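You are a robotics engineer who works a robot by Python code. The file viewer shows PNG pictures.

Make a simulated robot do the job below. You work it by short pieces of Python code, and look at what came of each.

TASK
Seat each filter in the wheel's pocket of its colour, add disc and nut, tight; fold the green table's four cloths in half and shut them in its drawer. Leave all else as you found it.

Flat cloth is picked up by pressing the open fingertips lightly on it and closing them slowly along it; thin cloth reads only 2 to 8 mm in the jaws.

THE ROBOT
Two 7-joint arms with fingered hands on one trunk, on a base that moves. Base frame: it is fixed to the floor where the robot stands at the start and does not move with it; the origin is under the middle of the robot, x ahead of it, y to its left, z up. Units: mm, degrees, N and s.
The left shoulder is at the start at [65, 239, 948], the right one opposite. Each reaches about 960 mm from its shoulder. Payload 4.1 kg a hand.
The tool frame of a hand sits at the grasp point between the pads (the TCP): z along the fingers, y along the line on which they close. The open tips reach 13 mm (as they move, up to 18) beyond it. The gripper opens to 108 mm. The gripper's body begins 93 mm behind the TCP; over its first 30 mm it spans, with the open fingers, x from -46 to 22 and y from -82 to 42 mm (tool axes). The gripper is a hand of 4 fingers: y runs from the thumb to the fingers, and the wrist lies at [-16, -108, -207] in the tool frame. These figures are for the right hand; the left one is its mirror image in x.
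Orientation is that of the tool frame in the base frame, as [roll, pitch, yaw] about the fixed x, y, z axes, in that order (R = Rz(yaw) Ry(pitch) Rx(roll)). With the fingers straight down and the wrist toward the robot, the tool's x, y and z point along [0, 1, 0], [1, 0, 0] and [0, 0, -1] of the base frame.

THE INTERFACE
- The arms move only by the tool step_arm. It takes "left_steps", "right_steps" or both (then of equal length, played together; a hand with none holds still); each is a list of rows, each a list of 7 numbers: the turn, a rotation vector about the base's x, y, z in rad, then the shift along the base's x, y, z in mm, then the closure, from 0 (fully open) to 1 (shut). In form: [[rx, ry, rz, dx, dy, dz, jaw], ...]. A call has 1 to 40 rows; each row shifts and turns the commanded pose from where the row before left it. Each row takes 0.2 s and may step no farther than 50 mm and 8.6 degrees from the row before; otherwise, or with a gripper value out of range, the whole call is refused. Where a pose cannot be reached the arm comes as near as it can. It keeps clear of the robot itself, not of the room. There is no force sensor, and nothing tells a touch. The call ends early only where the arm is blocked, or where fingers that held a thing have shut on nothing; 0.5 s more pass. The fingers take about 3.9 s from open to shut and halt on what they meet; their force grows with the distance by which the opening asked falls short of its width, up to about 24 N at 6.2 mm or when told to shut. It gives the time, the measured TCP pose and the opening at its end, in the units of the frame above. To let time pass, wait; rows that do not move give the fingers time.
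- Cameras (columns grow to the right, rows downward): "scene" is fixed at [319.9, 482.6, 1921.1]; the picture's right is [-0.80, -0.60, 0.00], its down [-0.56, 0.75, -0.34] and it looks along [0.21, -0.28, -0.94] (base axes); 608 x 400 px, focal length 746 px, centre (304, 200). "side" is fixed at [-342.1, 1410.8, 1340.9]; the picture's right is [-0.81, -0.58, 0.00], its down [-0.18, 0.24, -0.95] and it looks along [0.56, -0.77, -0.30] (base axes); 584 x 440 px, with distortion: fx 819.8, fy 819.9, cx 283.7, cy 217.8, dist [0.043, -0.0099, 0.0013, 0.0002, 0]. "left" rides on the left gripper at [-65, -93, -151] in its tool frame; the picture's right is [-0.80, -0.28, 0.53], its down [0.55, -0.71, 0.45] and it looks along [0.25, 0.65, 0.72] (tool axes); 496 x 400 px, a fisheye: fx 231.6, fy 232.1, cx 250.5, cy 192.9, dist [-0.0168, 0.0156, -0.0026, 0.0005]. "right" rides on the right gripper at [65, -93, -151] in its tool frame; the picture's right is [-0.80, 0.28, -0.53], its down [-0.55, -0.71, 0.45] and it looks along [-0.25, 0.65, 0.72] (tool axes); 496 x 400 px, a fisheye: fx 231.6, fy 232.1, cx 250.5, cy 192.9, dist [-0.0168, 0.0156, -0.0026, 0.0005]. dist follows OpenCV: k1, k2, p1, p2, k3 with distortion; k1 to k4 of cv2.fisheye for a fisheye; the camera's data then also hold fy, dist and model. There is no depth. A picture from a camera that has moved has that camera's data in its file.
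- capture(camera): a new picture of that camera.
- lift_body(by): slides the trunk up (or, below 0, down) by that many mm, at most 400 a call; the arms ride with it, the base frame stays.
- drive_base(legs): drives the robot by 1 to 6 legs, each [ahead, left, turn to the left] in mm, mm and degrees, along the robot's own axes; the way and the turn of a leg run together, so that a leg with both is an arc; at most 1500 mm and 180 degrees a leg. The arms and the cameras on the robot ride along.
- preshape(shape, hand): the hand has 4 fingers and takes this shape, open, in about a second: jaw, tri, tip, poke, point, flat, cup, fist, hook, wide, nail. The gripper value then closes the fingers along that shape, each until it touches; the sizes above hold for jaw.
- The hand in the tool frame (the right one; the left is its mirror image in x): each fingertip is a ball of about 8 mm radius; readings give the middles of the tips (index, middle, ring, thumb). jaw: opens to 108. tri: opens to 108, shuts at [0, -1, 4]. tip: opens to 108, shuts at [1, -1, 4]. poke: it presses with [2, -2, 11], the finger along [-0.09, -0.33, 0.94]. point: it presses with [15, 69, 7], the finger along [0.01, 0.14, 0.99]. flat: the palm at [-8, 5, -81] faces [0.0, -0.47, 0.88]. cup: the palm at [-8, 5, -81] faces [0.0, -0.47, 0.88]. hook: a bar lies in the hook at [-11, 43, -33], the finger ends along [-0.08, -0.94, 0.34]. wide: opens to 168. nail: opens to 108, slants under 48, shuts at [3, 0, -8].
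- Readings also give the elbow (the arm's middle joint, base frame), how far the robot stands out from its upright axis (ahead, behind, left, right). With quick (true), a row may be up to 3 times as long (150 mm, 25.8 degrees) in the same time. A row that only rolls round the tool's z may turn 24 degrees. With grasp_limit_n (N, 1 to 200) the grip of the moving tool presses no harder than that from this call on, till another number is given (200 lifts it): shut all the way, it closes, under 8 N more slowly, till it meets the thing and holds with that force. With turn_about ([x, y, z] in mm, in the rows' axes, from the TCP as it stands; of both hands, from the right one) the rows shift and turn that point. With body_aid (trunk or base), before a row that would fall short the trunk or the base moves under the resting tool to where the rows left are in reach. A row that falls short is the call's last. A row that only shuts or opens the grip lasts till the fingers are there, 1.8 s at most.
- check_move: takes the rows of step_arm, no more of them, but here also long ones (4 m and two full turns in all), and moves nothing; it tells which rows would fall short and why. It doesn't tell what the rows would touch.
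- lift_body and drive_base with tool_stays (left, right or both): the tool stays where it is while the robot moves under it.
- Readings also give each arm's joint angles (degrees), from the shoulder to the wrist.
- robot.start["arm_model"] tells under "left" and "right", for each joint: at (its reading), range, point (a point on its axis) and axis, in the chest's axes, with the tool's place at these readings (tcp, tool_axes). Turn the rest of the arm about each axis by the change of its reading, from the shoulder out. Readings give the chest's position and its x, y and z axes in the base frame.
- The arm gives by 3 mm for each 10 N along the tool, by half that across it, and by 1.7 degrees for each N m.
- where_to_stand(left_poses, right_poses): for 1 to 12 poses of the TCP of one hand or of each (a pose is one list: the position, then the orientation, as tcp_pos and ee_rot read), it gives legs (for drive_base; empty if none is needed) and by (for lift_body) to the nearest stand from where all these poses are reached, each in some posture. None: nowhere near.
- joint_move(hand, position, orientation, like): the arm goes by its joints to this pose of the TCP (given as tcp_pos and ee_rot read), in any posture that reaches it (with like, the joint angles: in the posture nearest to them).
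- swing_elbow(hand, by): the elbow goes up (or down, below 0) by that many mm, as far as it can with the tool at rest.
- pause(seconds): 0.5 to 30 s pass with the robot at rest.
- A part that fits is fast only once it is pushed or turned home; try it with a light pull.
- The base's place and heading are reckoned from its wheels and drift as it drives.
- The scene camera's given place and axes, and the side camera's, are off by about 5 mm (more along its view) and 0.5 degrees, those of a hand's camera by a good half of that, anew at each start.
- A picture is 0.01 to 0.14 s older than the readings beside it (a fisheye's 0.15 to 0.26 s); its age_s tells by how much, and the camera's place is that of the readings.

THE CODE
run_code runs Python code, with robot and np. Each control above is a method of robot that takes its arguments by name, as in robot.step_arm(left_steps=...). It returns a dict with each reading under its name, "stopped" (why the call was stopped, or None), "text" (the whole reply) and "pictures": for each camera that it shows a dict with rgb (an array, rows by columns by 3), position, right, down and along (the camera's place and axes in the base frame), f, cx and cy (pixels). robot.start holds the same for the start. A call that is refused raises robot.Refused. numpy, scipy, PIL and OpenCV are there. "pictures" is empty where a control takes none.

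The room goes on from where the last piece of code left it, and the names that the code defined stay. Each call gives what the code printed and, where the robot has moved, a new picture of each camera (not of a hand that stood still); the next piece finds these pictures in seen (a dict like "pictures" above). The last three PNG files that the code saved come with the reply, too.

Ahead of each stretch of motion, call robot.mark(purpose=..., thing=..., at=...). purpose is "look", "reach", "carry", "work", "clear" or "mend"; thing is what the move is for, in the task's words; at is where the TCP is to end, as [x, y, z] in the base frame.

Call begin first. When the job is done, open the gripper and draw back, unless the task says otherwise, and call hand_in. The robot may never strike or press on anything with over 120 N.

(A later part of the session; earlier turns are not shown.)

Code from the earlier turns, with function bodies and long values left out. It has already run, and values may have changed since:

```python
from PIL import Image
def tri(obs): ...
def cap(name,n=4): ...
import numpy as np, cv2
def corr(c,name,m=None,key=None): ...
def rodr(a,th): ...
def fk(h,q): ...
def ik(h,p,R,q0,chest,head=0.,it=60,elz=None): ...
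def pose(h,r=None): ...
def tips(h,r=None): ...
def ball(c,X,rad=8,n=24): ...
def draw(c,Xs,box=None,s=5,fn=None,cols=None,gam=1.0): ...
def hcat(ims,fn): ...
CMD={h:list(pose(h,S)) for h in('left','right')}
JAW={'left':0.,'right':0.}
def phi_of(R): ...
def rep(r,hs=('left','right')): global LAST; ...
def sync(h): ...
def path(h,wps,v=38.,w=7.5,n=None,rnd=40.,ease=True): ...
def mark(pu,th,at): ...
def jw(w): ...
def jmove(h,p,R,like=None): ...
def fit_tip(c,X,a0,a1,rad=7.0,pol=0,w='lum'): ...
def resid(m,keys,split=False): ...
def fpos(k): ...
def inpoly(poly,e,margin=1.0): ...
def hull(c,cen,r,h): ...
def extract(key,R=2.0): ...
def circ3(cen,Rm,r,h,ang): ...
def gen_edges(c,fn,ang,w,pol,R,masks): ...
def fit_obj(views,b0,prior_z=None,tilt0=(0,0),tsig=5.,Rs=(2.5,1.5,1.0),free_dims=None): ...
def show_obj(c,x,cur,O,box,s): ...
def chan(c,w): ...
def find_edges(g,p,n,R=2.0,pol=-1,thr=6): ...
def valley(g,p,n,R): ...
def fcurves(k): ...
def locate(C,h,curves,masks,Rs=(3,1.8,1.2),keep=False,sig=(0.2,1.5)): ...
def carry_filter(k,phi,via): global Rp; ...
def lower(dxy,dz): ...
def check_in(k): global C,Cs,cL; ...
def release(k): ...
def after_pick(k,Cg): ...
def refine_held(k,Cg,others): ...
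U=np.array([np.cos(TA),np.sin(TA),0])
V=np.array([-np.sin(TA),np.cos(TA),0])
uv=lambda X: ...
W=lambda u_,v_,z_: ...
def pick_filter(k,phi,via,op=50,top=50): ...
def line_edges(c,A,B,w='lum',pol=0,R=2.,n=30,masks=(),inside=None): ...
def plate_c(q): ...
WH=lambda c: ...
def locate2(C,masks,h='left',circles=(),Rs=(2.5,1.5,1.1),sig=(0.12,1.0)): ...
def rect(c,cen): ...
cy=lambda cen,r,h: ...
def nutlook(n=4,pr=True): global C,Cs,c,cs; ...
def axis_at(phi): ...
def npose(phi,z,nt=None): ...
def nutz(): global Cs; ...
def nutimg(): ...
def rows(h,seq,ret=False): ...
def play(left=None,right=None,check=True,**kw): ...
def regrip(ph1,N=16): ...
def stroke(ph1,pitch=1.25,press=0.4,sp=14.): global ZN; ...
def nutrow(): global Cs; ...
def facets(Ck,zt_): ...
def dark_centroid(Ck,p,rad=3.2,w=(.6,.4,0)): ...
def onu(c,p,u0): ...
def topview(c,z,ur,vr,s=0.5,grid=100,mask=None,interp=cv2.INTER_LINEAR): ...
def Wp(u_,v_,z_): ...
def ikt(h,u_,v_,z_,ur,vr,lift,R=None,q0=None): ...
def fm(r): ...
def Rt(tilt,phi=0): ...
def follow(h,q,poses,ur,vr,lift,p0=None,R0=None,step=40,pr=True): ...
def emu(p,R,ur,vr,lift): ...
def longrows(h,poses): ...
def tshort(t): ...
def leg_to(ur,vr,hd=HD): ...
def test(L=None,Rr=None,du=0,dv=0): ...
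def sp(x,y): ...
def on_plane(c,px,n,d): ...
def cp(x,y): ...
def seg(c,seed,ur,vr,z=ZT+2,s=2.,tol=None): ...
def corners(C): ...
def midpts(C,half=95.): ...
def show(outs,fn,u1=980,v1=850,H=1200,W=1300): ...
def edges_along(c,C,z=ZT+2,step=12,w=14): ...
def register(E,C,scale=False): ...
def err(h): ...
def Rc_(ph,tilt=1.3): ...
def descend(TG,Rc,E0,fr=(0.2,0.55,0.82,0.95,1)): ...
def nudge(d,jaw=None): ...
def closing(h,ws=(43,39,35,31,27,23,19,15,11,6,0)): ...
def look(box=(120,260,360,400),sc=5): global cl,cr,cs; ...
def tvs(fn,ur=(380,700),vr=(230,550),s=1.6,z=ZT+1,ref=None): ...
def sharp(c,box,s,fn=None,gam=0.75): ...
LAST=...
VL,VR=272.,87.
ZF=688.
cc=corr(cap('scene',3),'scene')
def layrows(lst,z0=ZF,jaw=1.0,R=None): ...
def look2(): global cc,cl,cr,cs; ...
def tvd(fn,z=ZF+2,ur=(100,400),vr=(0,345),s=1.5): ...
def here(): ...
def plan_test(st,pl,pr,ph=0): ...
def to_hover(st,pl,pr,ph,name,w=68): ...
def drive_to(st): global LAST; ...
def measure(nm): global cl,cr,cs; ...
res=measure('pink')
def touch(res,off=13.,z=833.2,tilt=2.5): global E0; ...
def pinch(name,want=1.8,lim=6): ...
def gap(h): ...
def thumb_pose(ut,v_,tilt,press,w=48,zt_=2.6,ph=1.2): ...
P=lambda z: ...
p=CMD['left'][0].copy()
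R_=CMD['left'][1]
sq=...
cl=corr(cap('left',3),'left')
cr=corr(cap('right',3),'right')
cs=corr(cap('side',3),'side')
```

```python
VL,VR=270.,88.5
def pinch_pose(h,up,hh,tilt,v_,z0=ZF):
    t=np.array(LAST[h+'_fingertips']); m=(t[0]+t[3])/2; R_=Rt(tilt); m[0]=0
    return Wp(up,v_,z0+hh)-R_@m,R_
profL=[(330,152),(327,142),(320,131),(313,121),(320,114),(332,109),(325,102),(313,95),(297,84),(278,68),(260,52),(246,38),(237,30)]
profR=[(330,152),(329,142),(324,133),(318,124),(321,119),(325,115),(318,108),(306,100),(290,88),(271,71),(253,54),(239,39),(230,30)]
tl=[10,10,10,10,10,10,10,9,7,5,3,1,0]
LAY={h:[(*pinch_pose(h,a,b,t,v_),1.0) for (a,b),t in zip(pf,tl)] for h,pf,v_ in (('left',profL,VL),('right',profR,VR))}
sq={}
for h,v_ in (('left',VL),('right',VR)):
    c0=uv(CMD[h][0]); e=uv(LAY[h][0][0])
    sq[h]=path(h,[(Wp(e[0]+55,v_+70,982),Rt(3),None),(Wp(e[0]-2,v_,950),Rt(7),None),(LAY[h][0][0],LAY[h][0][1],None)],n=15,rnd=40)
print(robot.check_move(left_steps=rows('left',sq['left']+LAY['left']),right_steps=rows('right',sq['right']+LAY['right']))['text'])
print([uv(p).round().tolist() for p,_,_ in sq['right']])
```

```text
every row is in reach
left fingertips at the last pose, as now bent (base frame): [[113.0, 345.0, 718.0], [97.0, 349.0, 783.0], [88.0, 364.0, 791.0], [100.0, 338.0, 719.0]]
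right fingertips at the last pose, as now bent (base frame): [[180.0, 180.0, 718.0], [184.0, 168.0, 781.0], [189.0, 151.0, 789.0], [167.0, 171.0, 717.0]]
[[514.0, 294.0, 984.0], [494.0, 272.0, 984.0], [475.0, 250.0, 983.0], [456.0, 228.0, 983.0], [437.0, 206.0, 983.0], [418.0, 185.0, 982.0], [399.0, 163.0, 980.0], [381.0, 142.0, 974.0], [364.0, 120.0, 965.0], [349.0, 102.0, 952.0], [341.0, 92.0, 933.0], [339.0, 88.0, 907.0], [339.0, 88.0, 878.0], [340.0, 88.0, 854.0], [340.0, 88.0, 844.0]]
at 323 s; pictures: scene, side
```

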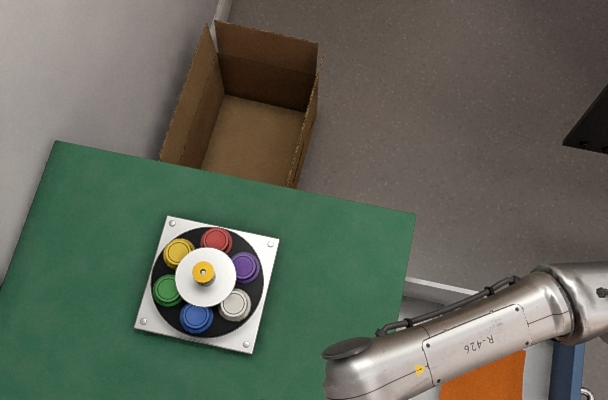

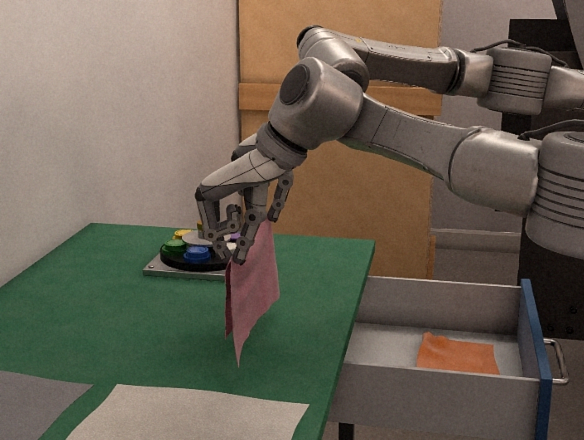

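```python
play(**sq,check=False)
if LAST['stopped']: sync('left'); sync('right')
print(gap('left'),gap('right'))
cs=corr(cap('side',8),'side')
def look3():
    global cl,cr,cs,cc
    for h in ('left','right'): print(h,gap(h),uv(pose(h)[0]).round(1),err(h).round(1),'elb',uv(np.array(LAST[h+'_elbow'])).round())
    cs=corr(cap('side',3),'side'); cc=corr(cap('scene',3),'scene'); cl=corr(cap('left',3),'left'); cr=corr(cap('right',3),'right')
    hcat([draw(cl,[],box=(200,50,496,400),s=2.4,gam=0.7),draw(cr,[],box=(0,50,296,400),s=2.4,gam=0.7)],'h.png')
    hcat([draw(cs,[],box=(340,270,520,400),s=4.5,gam=0.7),draw(cc,[],box=(380,270,550,400),s=4.5,gam=0.7)],'s.png')
look3()
```

```text
left t 329.4 p [188.4 379.8 843.2] err [-0.6  0.7  0.3] rerr [-0.02  0.1   0.1 ] phi 24.0 w 2.2 el [-121.0, 631.0, 1061.0] q [79.8, 32.3, -86.3, 113.0, 32.4, -86.9, 103.9]
right t 329.4 p [275.1 218.5 844.2] err [ 0.4 -0.1  0.1] rerr [ 0.08  0.36 -0.18] phi 23.7 w 6.4 el [118.0, -179.0, 1104.0] q [70.8, 66.7, -68.9, 110.2, -134.2, 64.0, -109.2]
15.5 15.0
left 15.5 [326.1 270.9 843.2] [-0.6  0.7  0.3] elb [ 145.  626. 1061.]
right 15.0 [340.   88.3 844.2] [ 0.4 -0.1  0.1] elb [  35. -211. 1104.]
at 332 s; pictures: scene, right, left, side, h.png, s.png
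```

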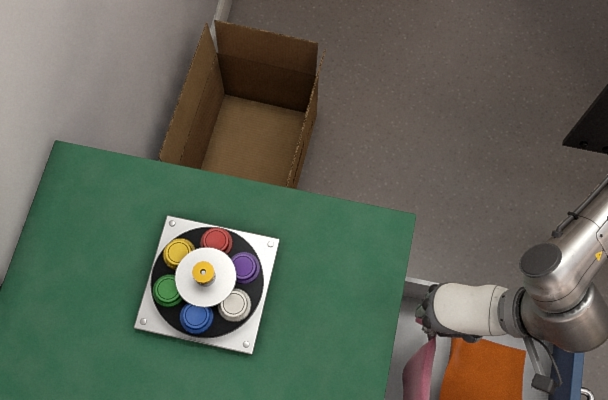

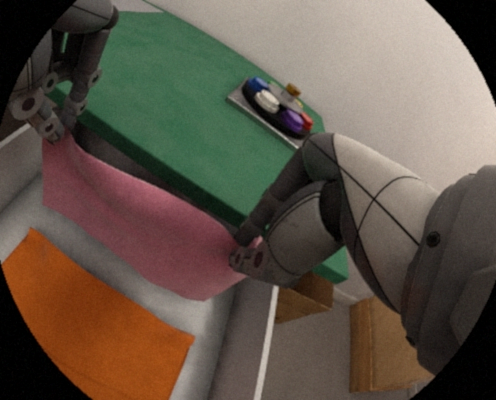

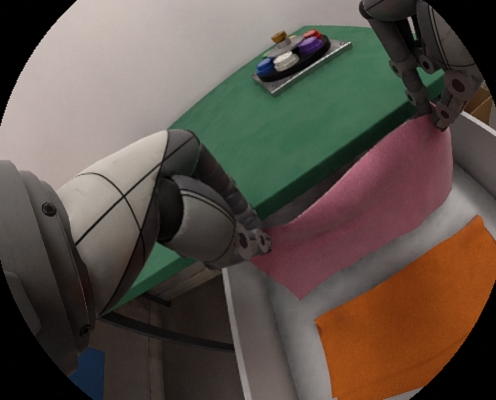

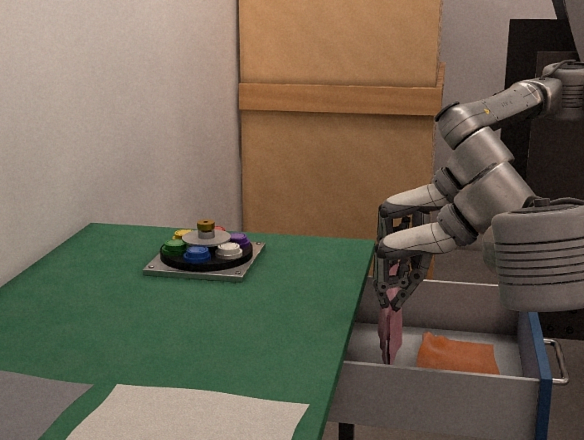

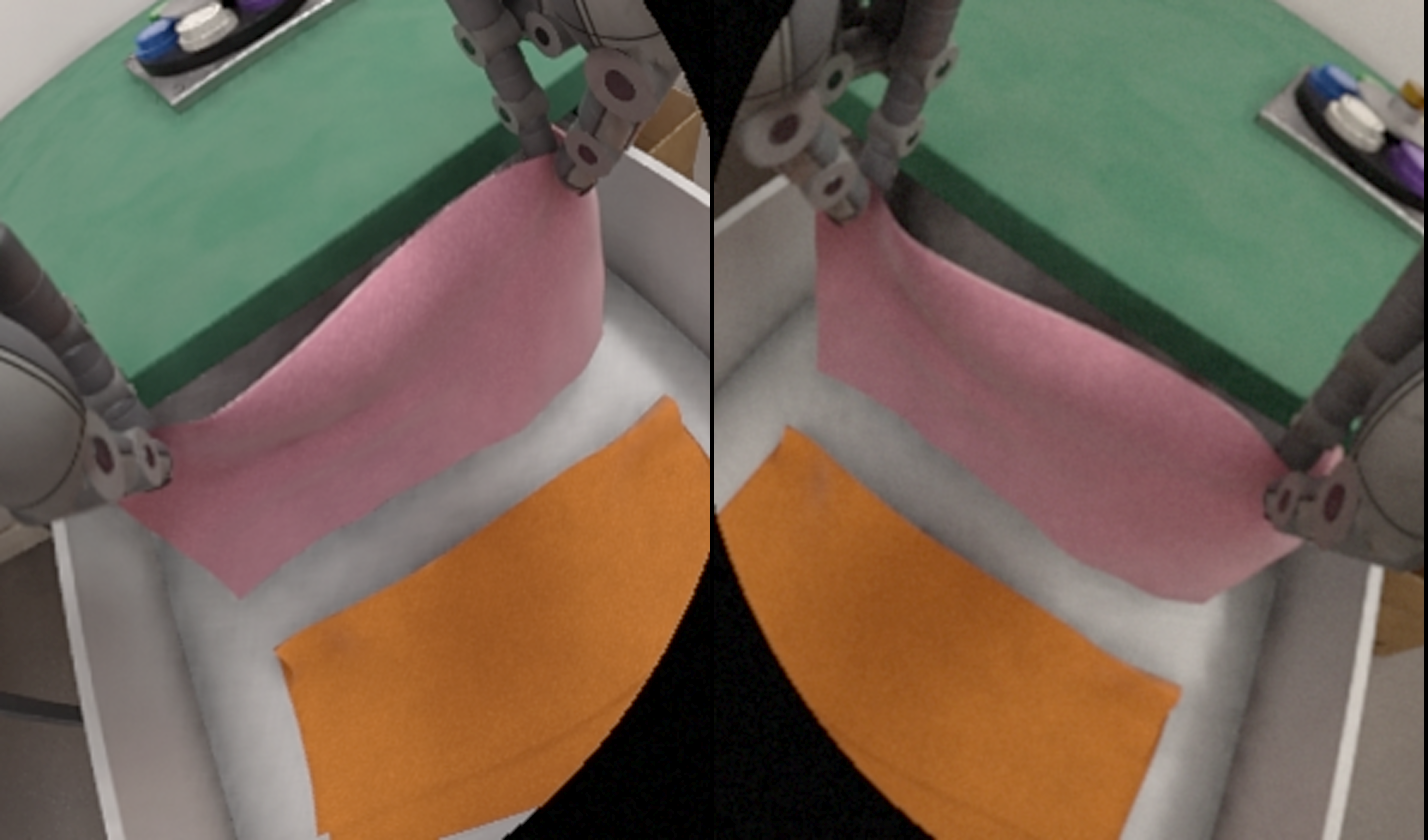

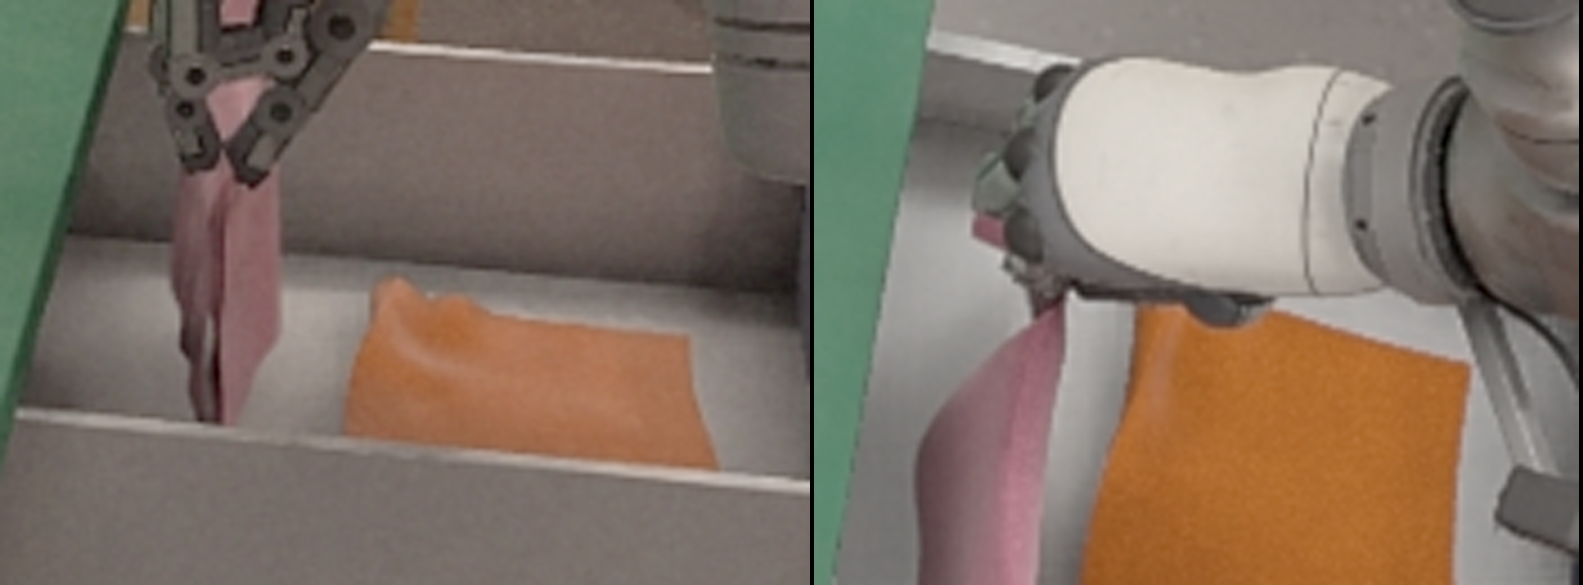

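```python
play(left=LAY['left'][1:6],right=LAY['right'][1:6],check=False)
if LAST['stopped']: sync('left'); sync('right')
look3()
```

```text
left t 335.1 p [189.9 380.9 800.2] err [-0.9  1.   0.3] rerr [0.03 0.23 0.1 ] phi 24.0 w 1.3 el [-123.0, 627.0, 1035.0] q [76.6, 30.7, -89.3, 110.0, 28.0, -84.3, 105.2]
right t 335.1 p [270.1 216.6 807.4] err [-0.1  0.1  0.3] rerr [ 0.08  0.36 -0.18] phi 23.7 w 6.4 el [119.0, -178.0, 1084.0] q [67.5, 65.2, -70.1, 110.4, -139.1, 62.9, -106.5]
left 15.8 [327.9 271.3 800.2] [-0.9  1.   0.3] elb [ 142.  623. 1035.]
right 15.0 [334.7  88.6 807.4] [-0.1  0.1  0.3] elb [  37. -211. 1084.]
at 336 s; pictures: scene, right, left, side, h.png, s.png
```

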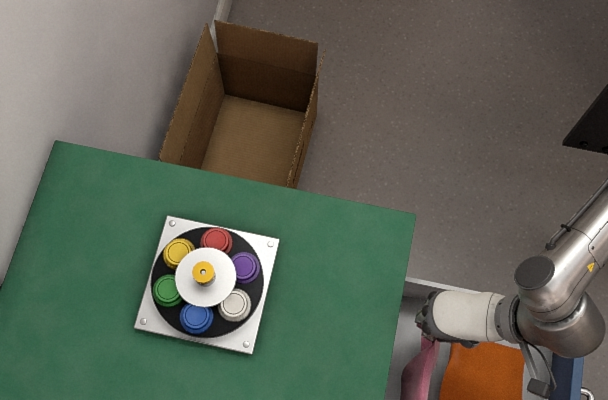

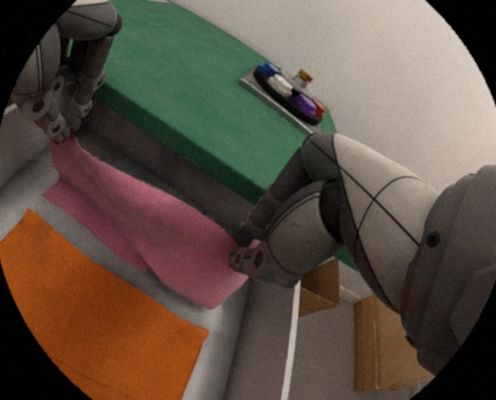

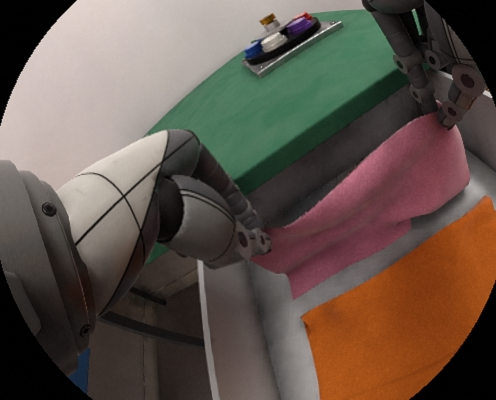

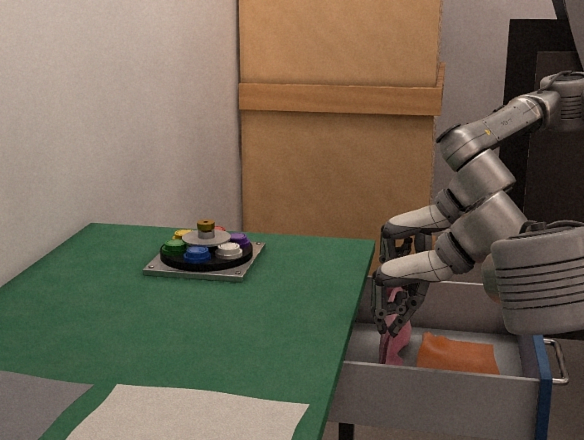

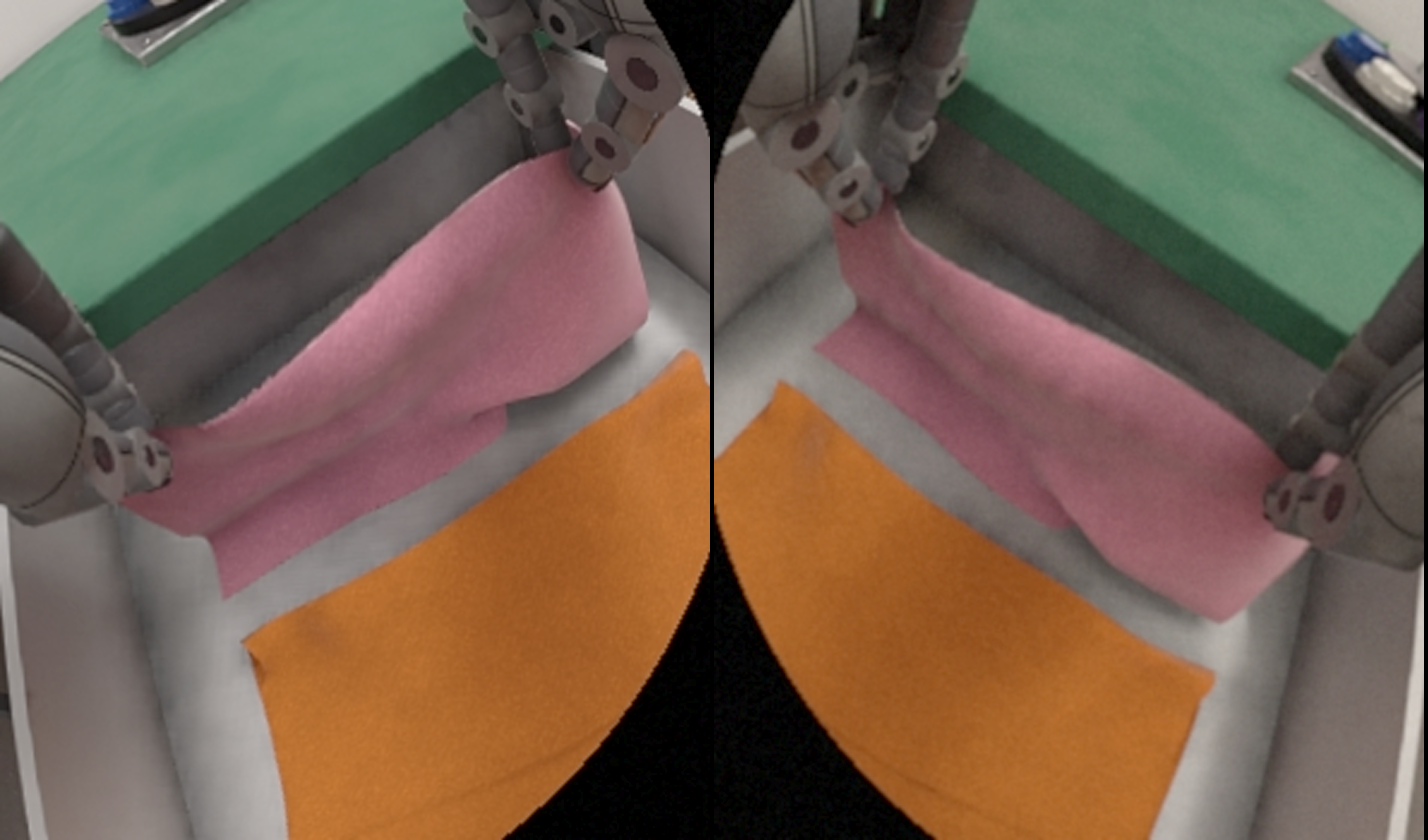

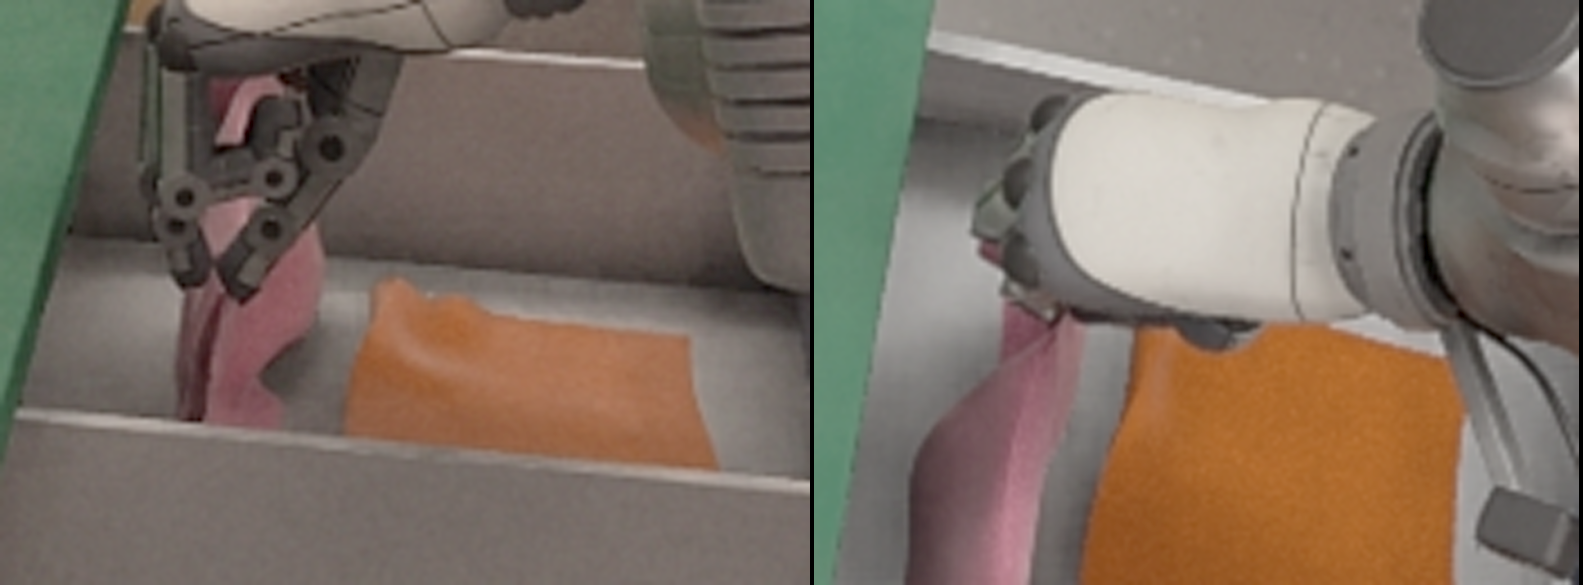

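```python
mark('mend','pink cloth',Wp(286,VL,818))
def prof(pl,pr,tl): return {h:[(*pinch_pose(h,a,b,t,v_),1.0) for (a,b),t in zip(pf,tl)] for h,pf,v_ in (('left',pl,VL),('right',pr,VR))}
sq=prof([(332,120),(334,136),(337,148),(338,150),(337,147),(328,143),(317,139),(305,135),(293,130),(284,126)],
        [(327,124),(331,135),(336,143),(338,145),(337,141),(328,137),(317,133),(305,129),(293,124),(284,121)],[10]*10)
play(**sq)
if LAST['stopped']: sync('left'); sync('right')
look3()
```

```text
left t 339.0 p [146.2 361.2 816.9] err [-0.6  0.8  0.2] rerr [-0.02  0.1   0.2 ] phi 24.1 w 1.3 el [-124.0, 631.0, 1040.0] q [77.3, 31.5, -89.2, 119.3, 28.6, -91.8, 109.3]
right t 339.0 p [232.6 199.1 813.4] err [-0.1 -0.8  0.3] rerr [ 0.12  0.27 -0.28] phi 23.6 w 6.6 el [110.0, -196.0, 1089.0] q [66.6, 68.3, -69.3, 118.9, -140.3, 66.9, -102.5]
left 15.8 [280.  271.  816.9] [-0.6  0.8  0.2] elb [ 142.  627. 1040.]
right 15.0 [293.3  87.8 813.4] [-0.1 -0.8  0.3] elb [  21. -224. 1089.]
at 340 s; pictures: scene, right, left, side, h.png, s.png
```

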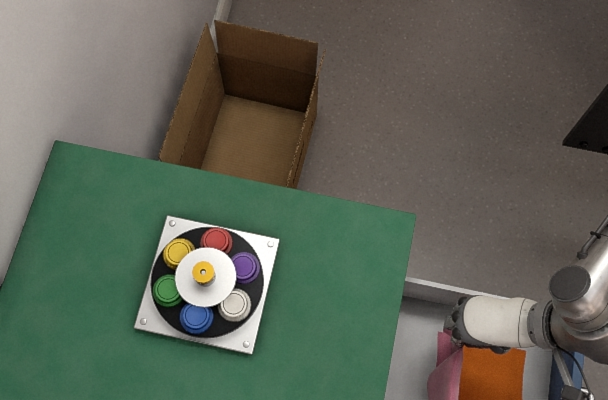

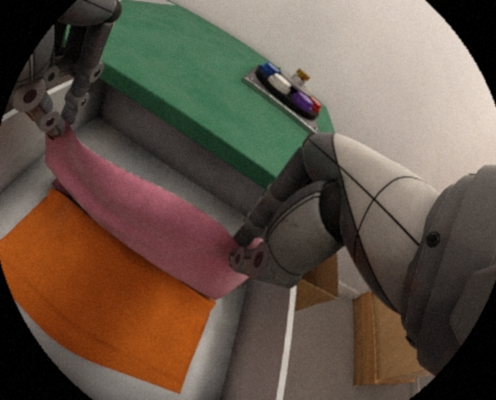

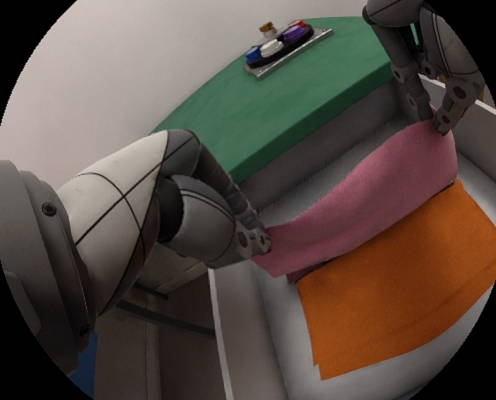

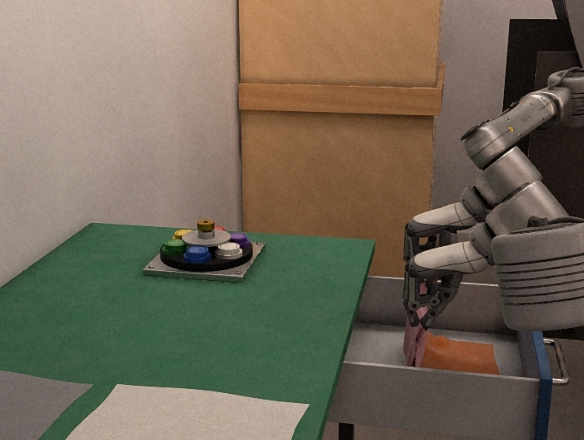

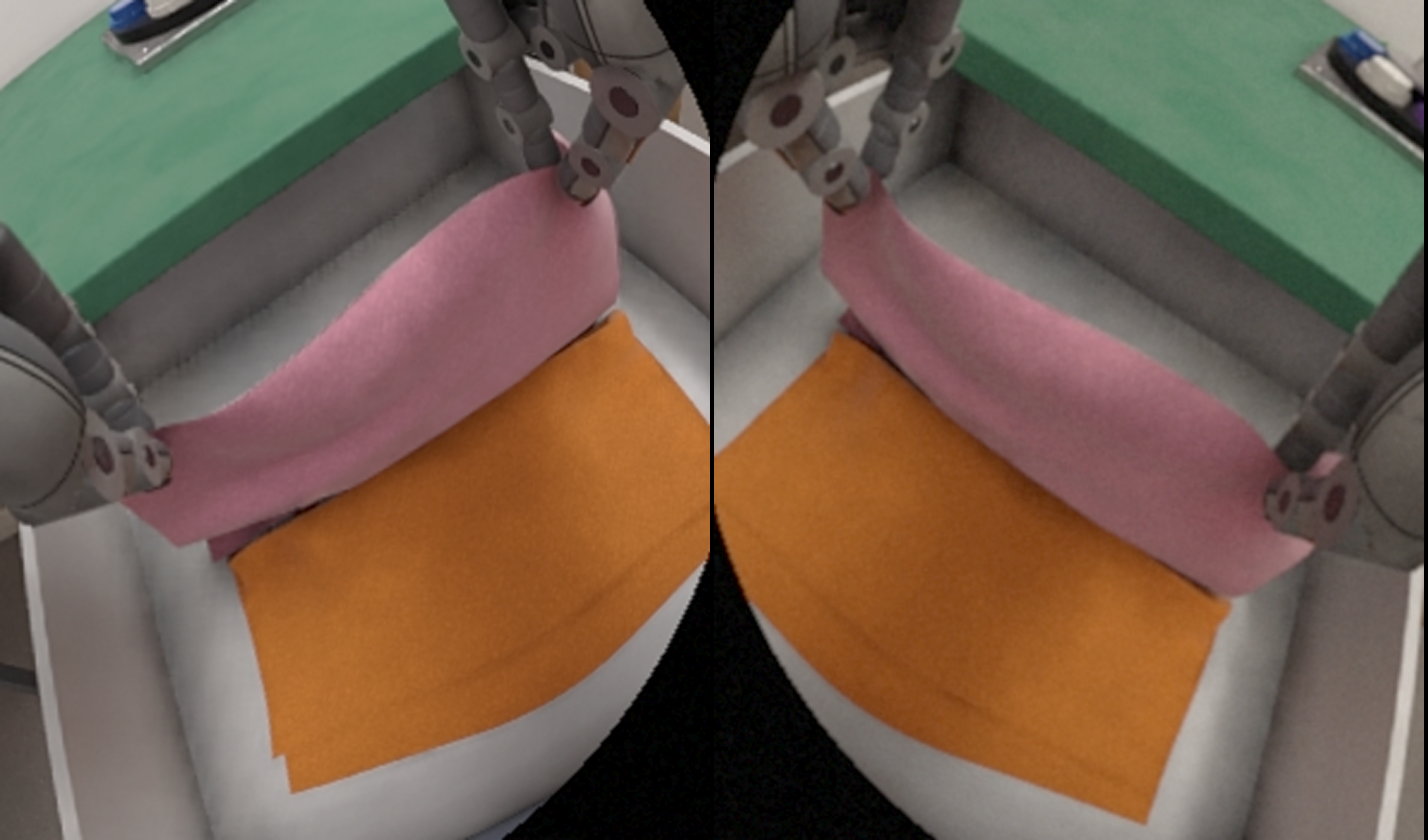

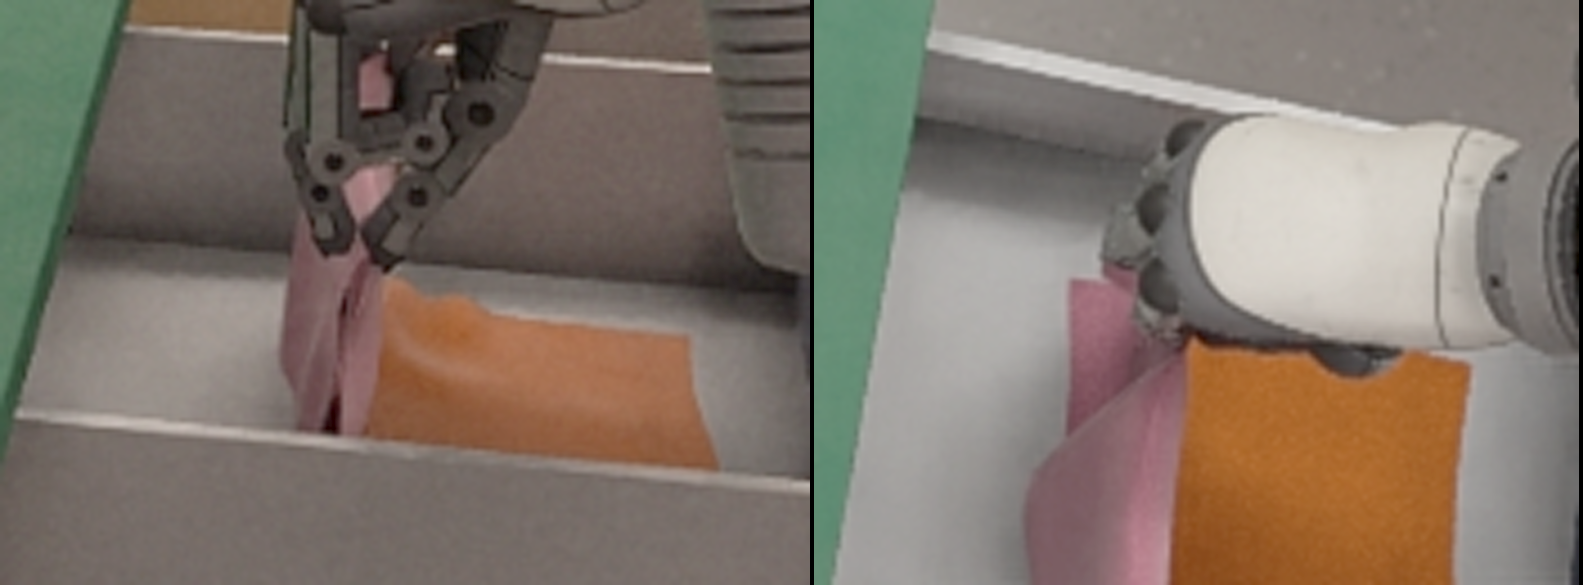

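```python
cl=corr(cap('left',12),'left'); cr=corr(cap('right',12),'right'); cs=corr(cap('side',12),'side')
hcat([sharp(cl,(250,225,370,315),7,gam=0.55),sharp(cr,(25,140,125,230),7,gam=0.55)],'h.png'); sharp(cs,(390,300,450,375),12,'s.png',gam=0.6);
X,e=tri([(cl,(200+215/2.4,50+560/2.4)),(cr,((838-714)/2.4,50+322/2.4))]); print(uv(X),e)
X,e=tri([(cl,(200+178/2.4,50+546/2.4)),(cr,((822-714)/2.4,50+270/2.4))]); print(uv(X),e)
```

```text
[296.3  301.74 687.73] [array([0.4, 0.5]), array([ 0.3, -0.7])]
[285.7  297.91 739.73] [array([0.3, 0.4]), array([ 0.2, -0.5])]
at 346 s; pictures: h.png, s.png
```

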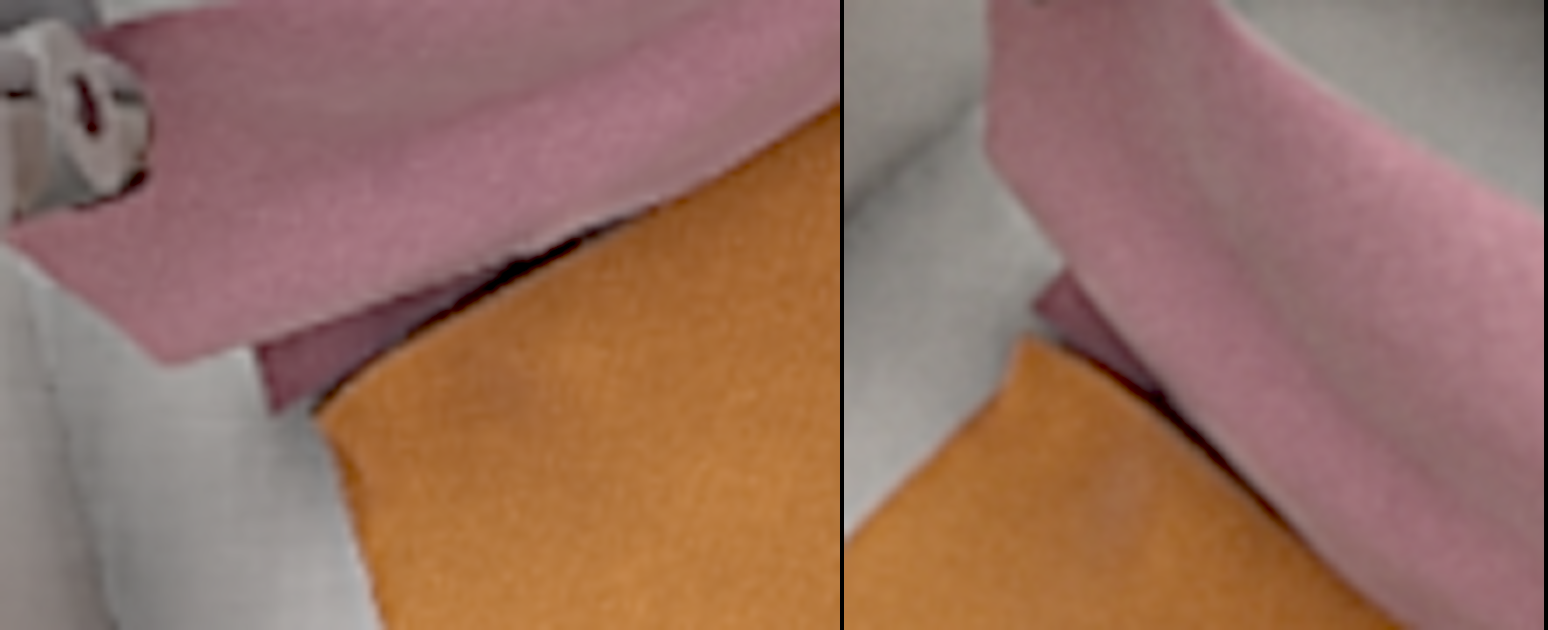

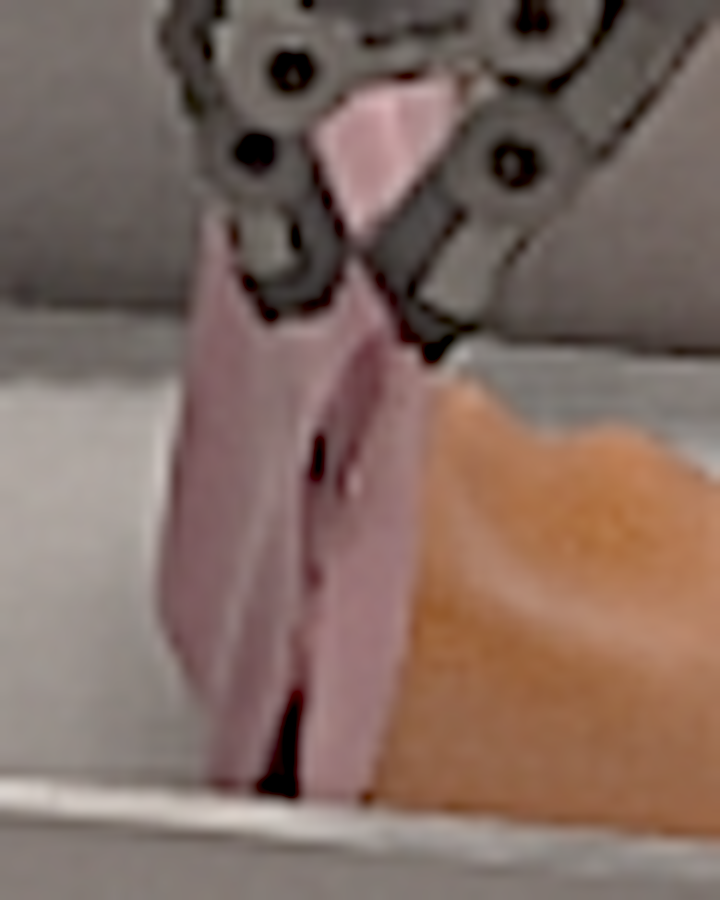

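```python
import inspect
print(CMD,JAW)
look3()
```

```text
{'left': [array([146.8, 360.4, 816.7]), array([[-0.41,  0.9 ,  0.16],
       [ 0.91,  0.4 ,  0.07],
       [-0.  ,  0.17, -0.98]])], 'right': [array([232.7, 199.9, 813.1]), array([[-0.4 ,  0.9 ,  0.16],
       [ 0.91,  0.4 ,  0.07],
       [-0.  ,  0.17, -0.98]])]} {'left': 1.0, 'right': 1.0}
left 15.8 [280.  271.  816.9] [-0.6  0.8  0.2] elb [ 142.  627. 1040.]
right 15.0 [293.3  87.8 813.4] [-0.1 -0.8  0.3] elb [  21. -224. 1089.]
at 349 s; pictures: h.png, s.png
```

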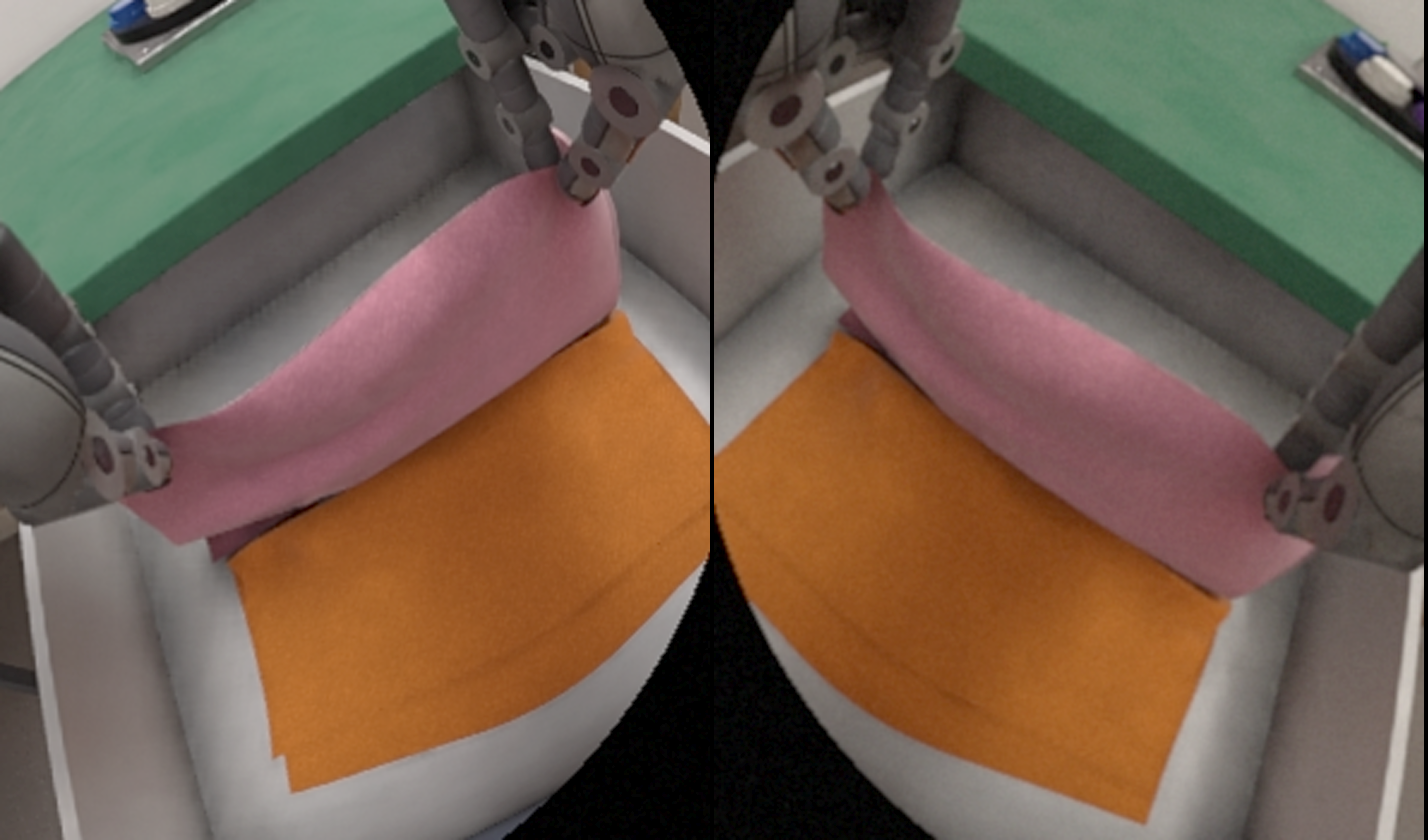

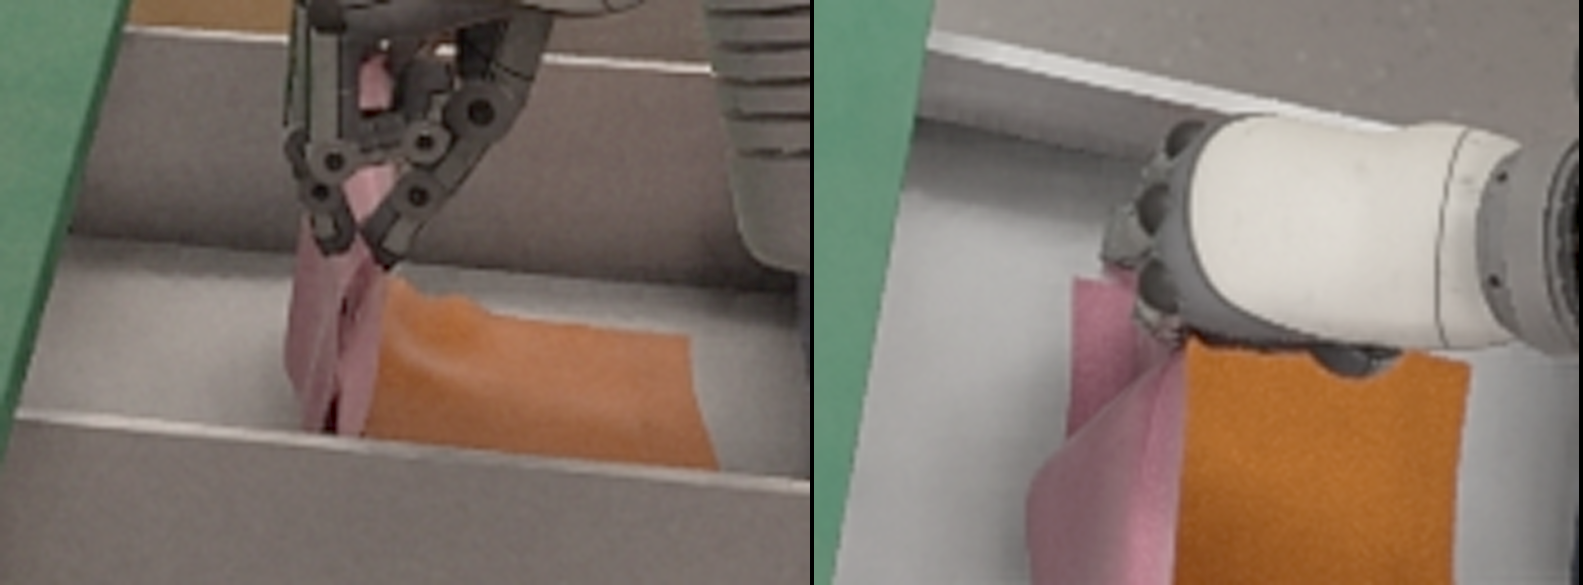

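```python
mark('mend','pink cloth',pinch_pose('left',292,153,10,VL)[0])
sq=prof([(284,132),(285,140),(287,147),(290,152),(292,153)],[(284,121),(284,122),(284,123),(284,124),(284,124)],[10]*5)
play(**sq)
look3()
```

```text
left t 350.9 p [153.3 364.3 844.2] err [-0.8  0.7  0.5] rerr [-0.02  0.1   0.2 ] phi 24.1 w 1.3 el [-123.0, 633.0, 1056.0] q [79.2, 32.4, -86.4, 119.6, 31.7, -92.3, 107.3]
right t 350.9 p [232.9 199.7 816.3] err [ 0.2 -0.2  0.2] rerr [ 0.08  0.36 -0.18] phi 23.7 w 6.6 el [110.0, -196.0, 1091.0] q [67.0, 68.4, -69.2, 118.8, -139.7, 67.0, -102.8]
left 15.8 [287.8 270.9 844.2] [-0.8  0.7  0.5] elb [ 144.  629. 1056.]
right 15.5 [293.8  88.2 816.3] [ 0.2 -0.2  0.2] elb [  21. -224. 1091.]
at 352 s; pictures: scene, left, side, h.png, s.png
```

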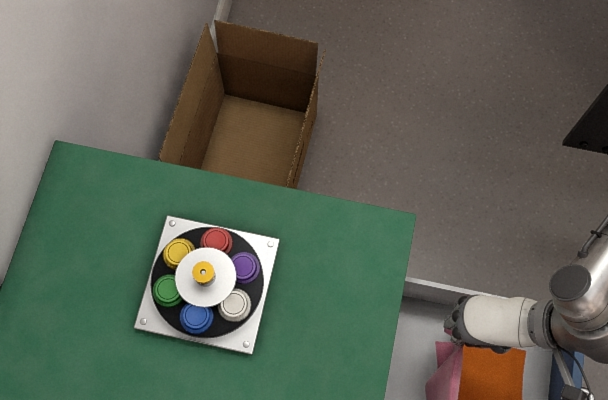

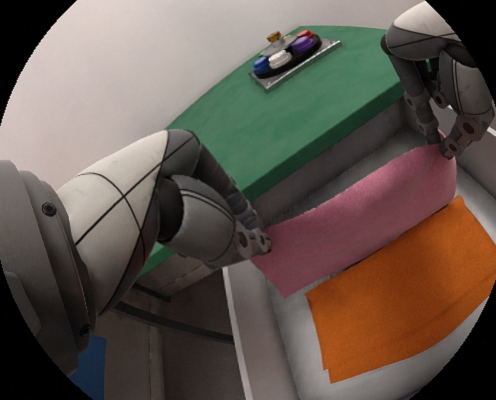

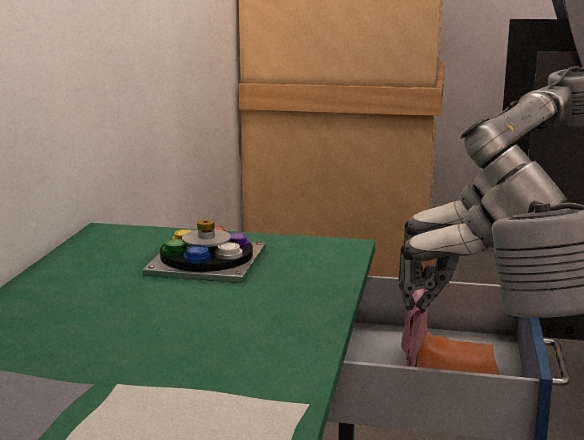

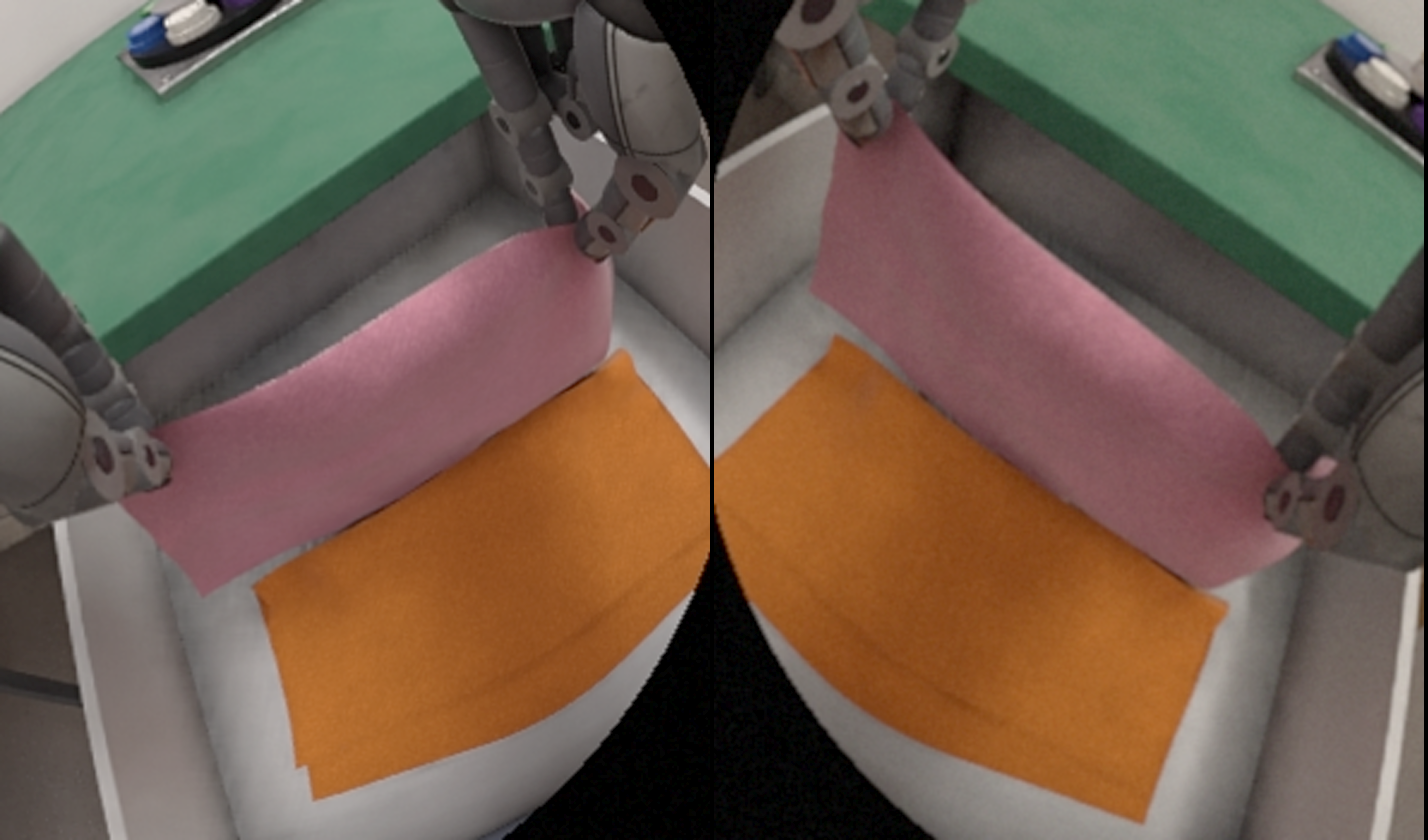

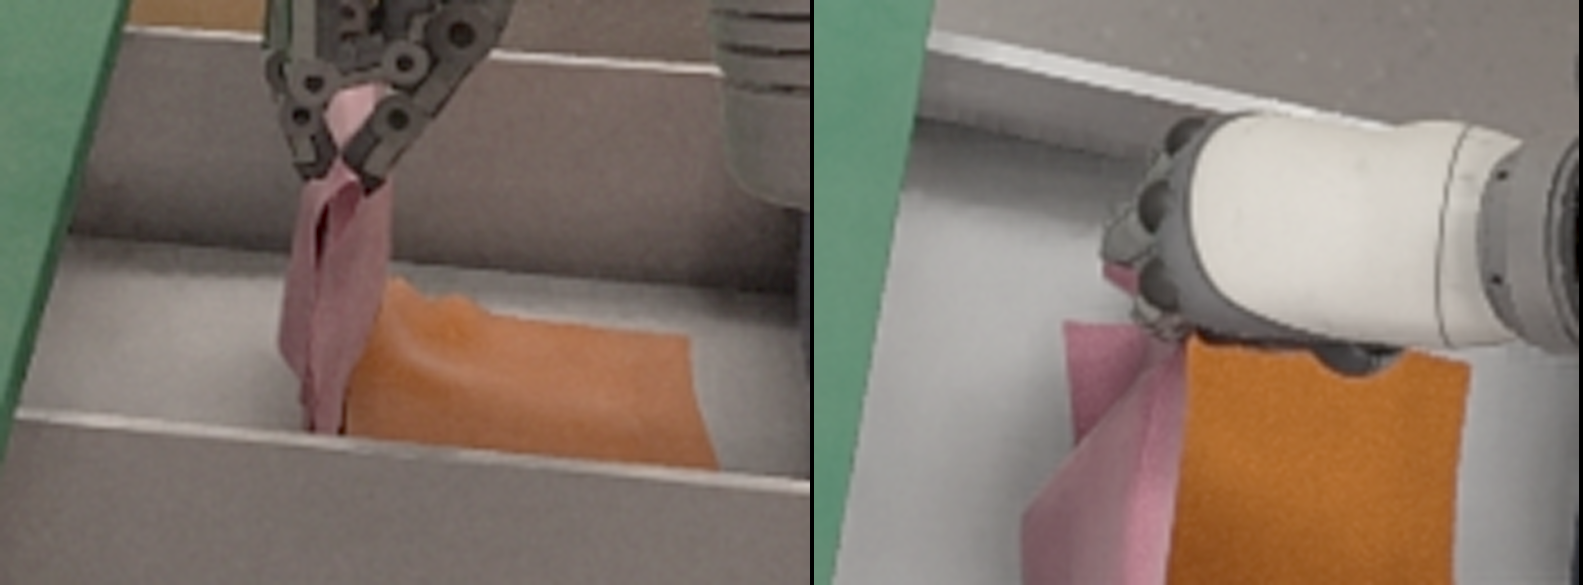

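```python
X,e=tri([(cl,(200+205/2.4-.3,50+595/2.4-.3)),(cr,(96/2.4-.3,50+293/2.4-.3))]); print(uv(X).round(1),e)
print(on_plane(cc,(380+(1066-814)/4.5,270+323/4.5),np.array([0,0,1.]),ZF))
print(on_plane(cc,(380+(1076-814)/4.5,270+440/4.5),np.array([0,0,1.]),ZF))
a=sharp(cl,(260,190,480,320),5); b=sharp(cr,(20,140,240,310),4.5); Image.fromarray(a).save('a.png'); Image.fromarray(b).save('b.png')
```

```text
[290.  315.6 709.4] [array([0.3, 0.8]), array([ 0.6, -0.7])]
[308.77  68.65 688.  ]
[298.64 109.78 688.  ]
at 352 s; pictures: a.png, b.png
```

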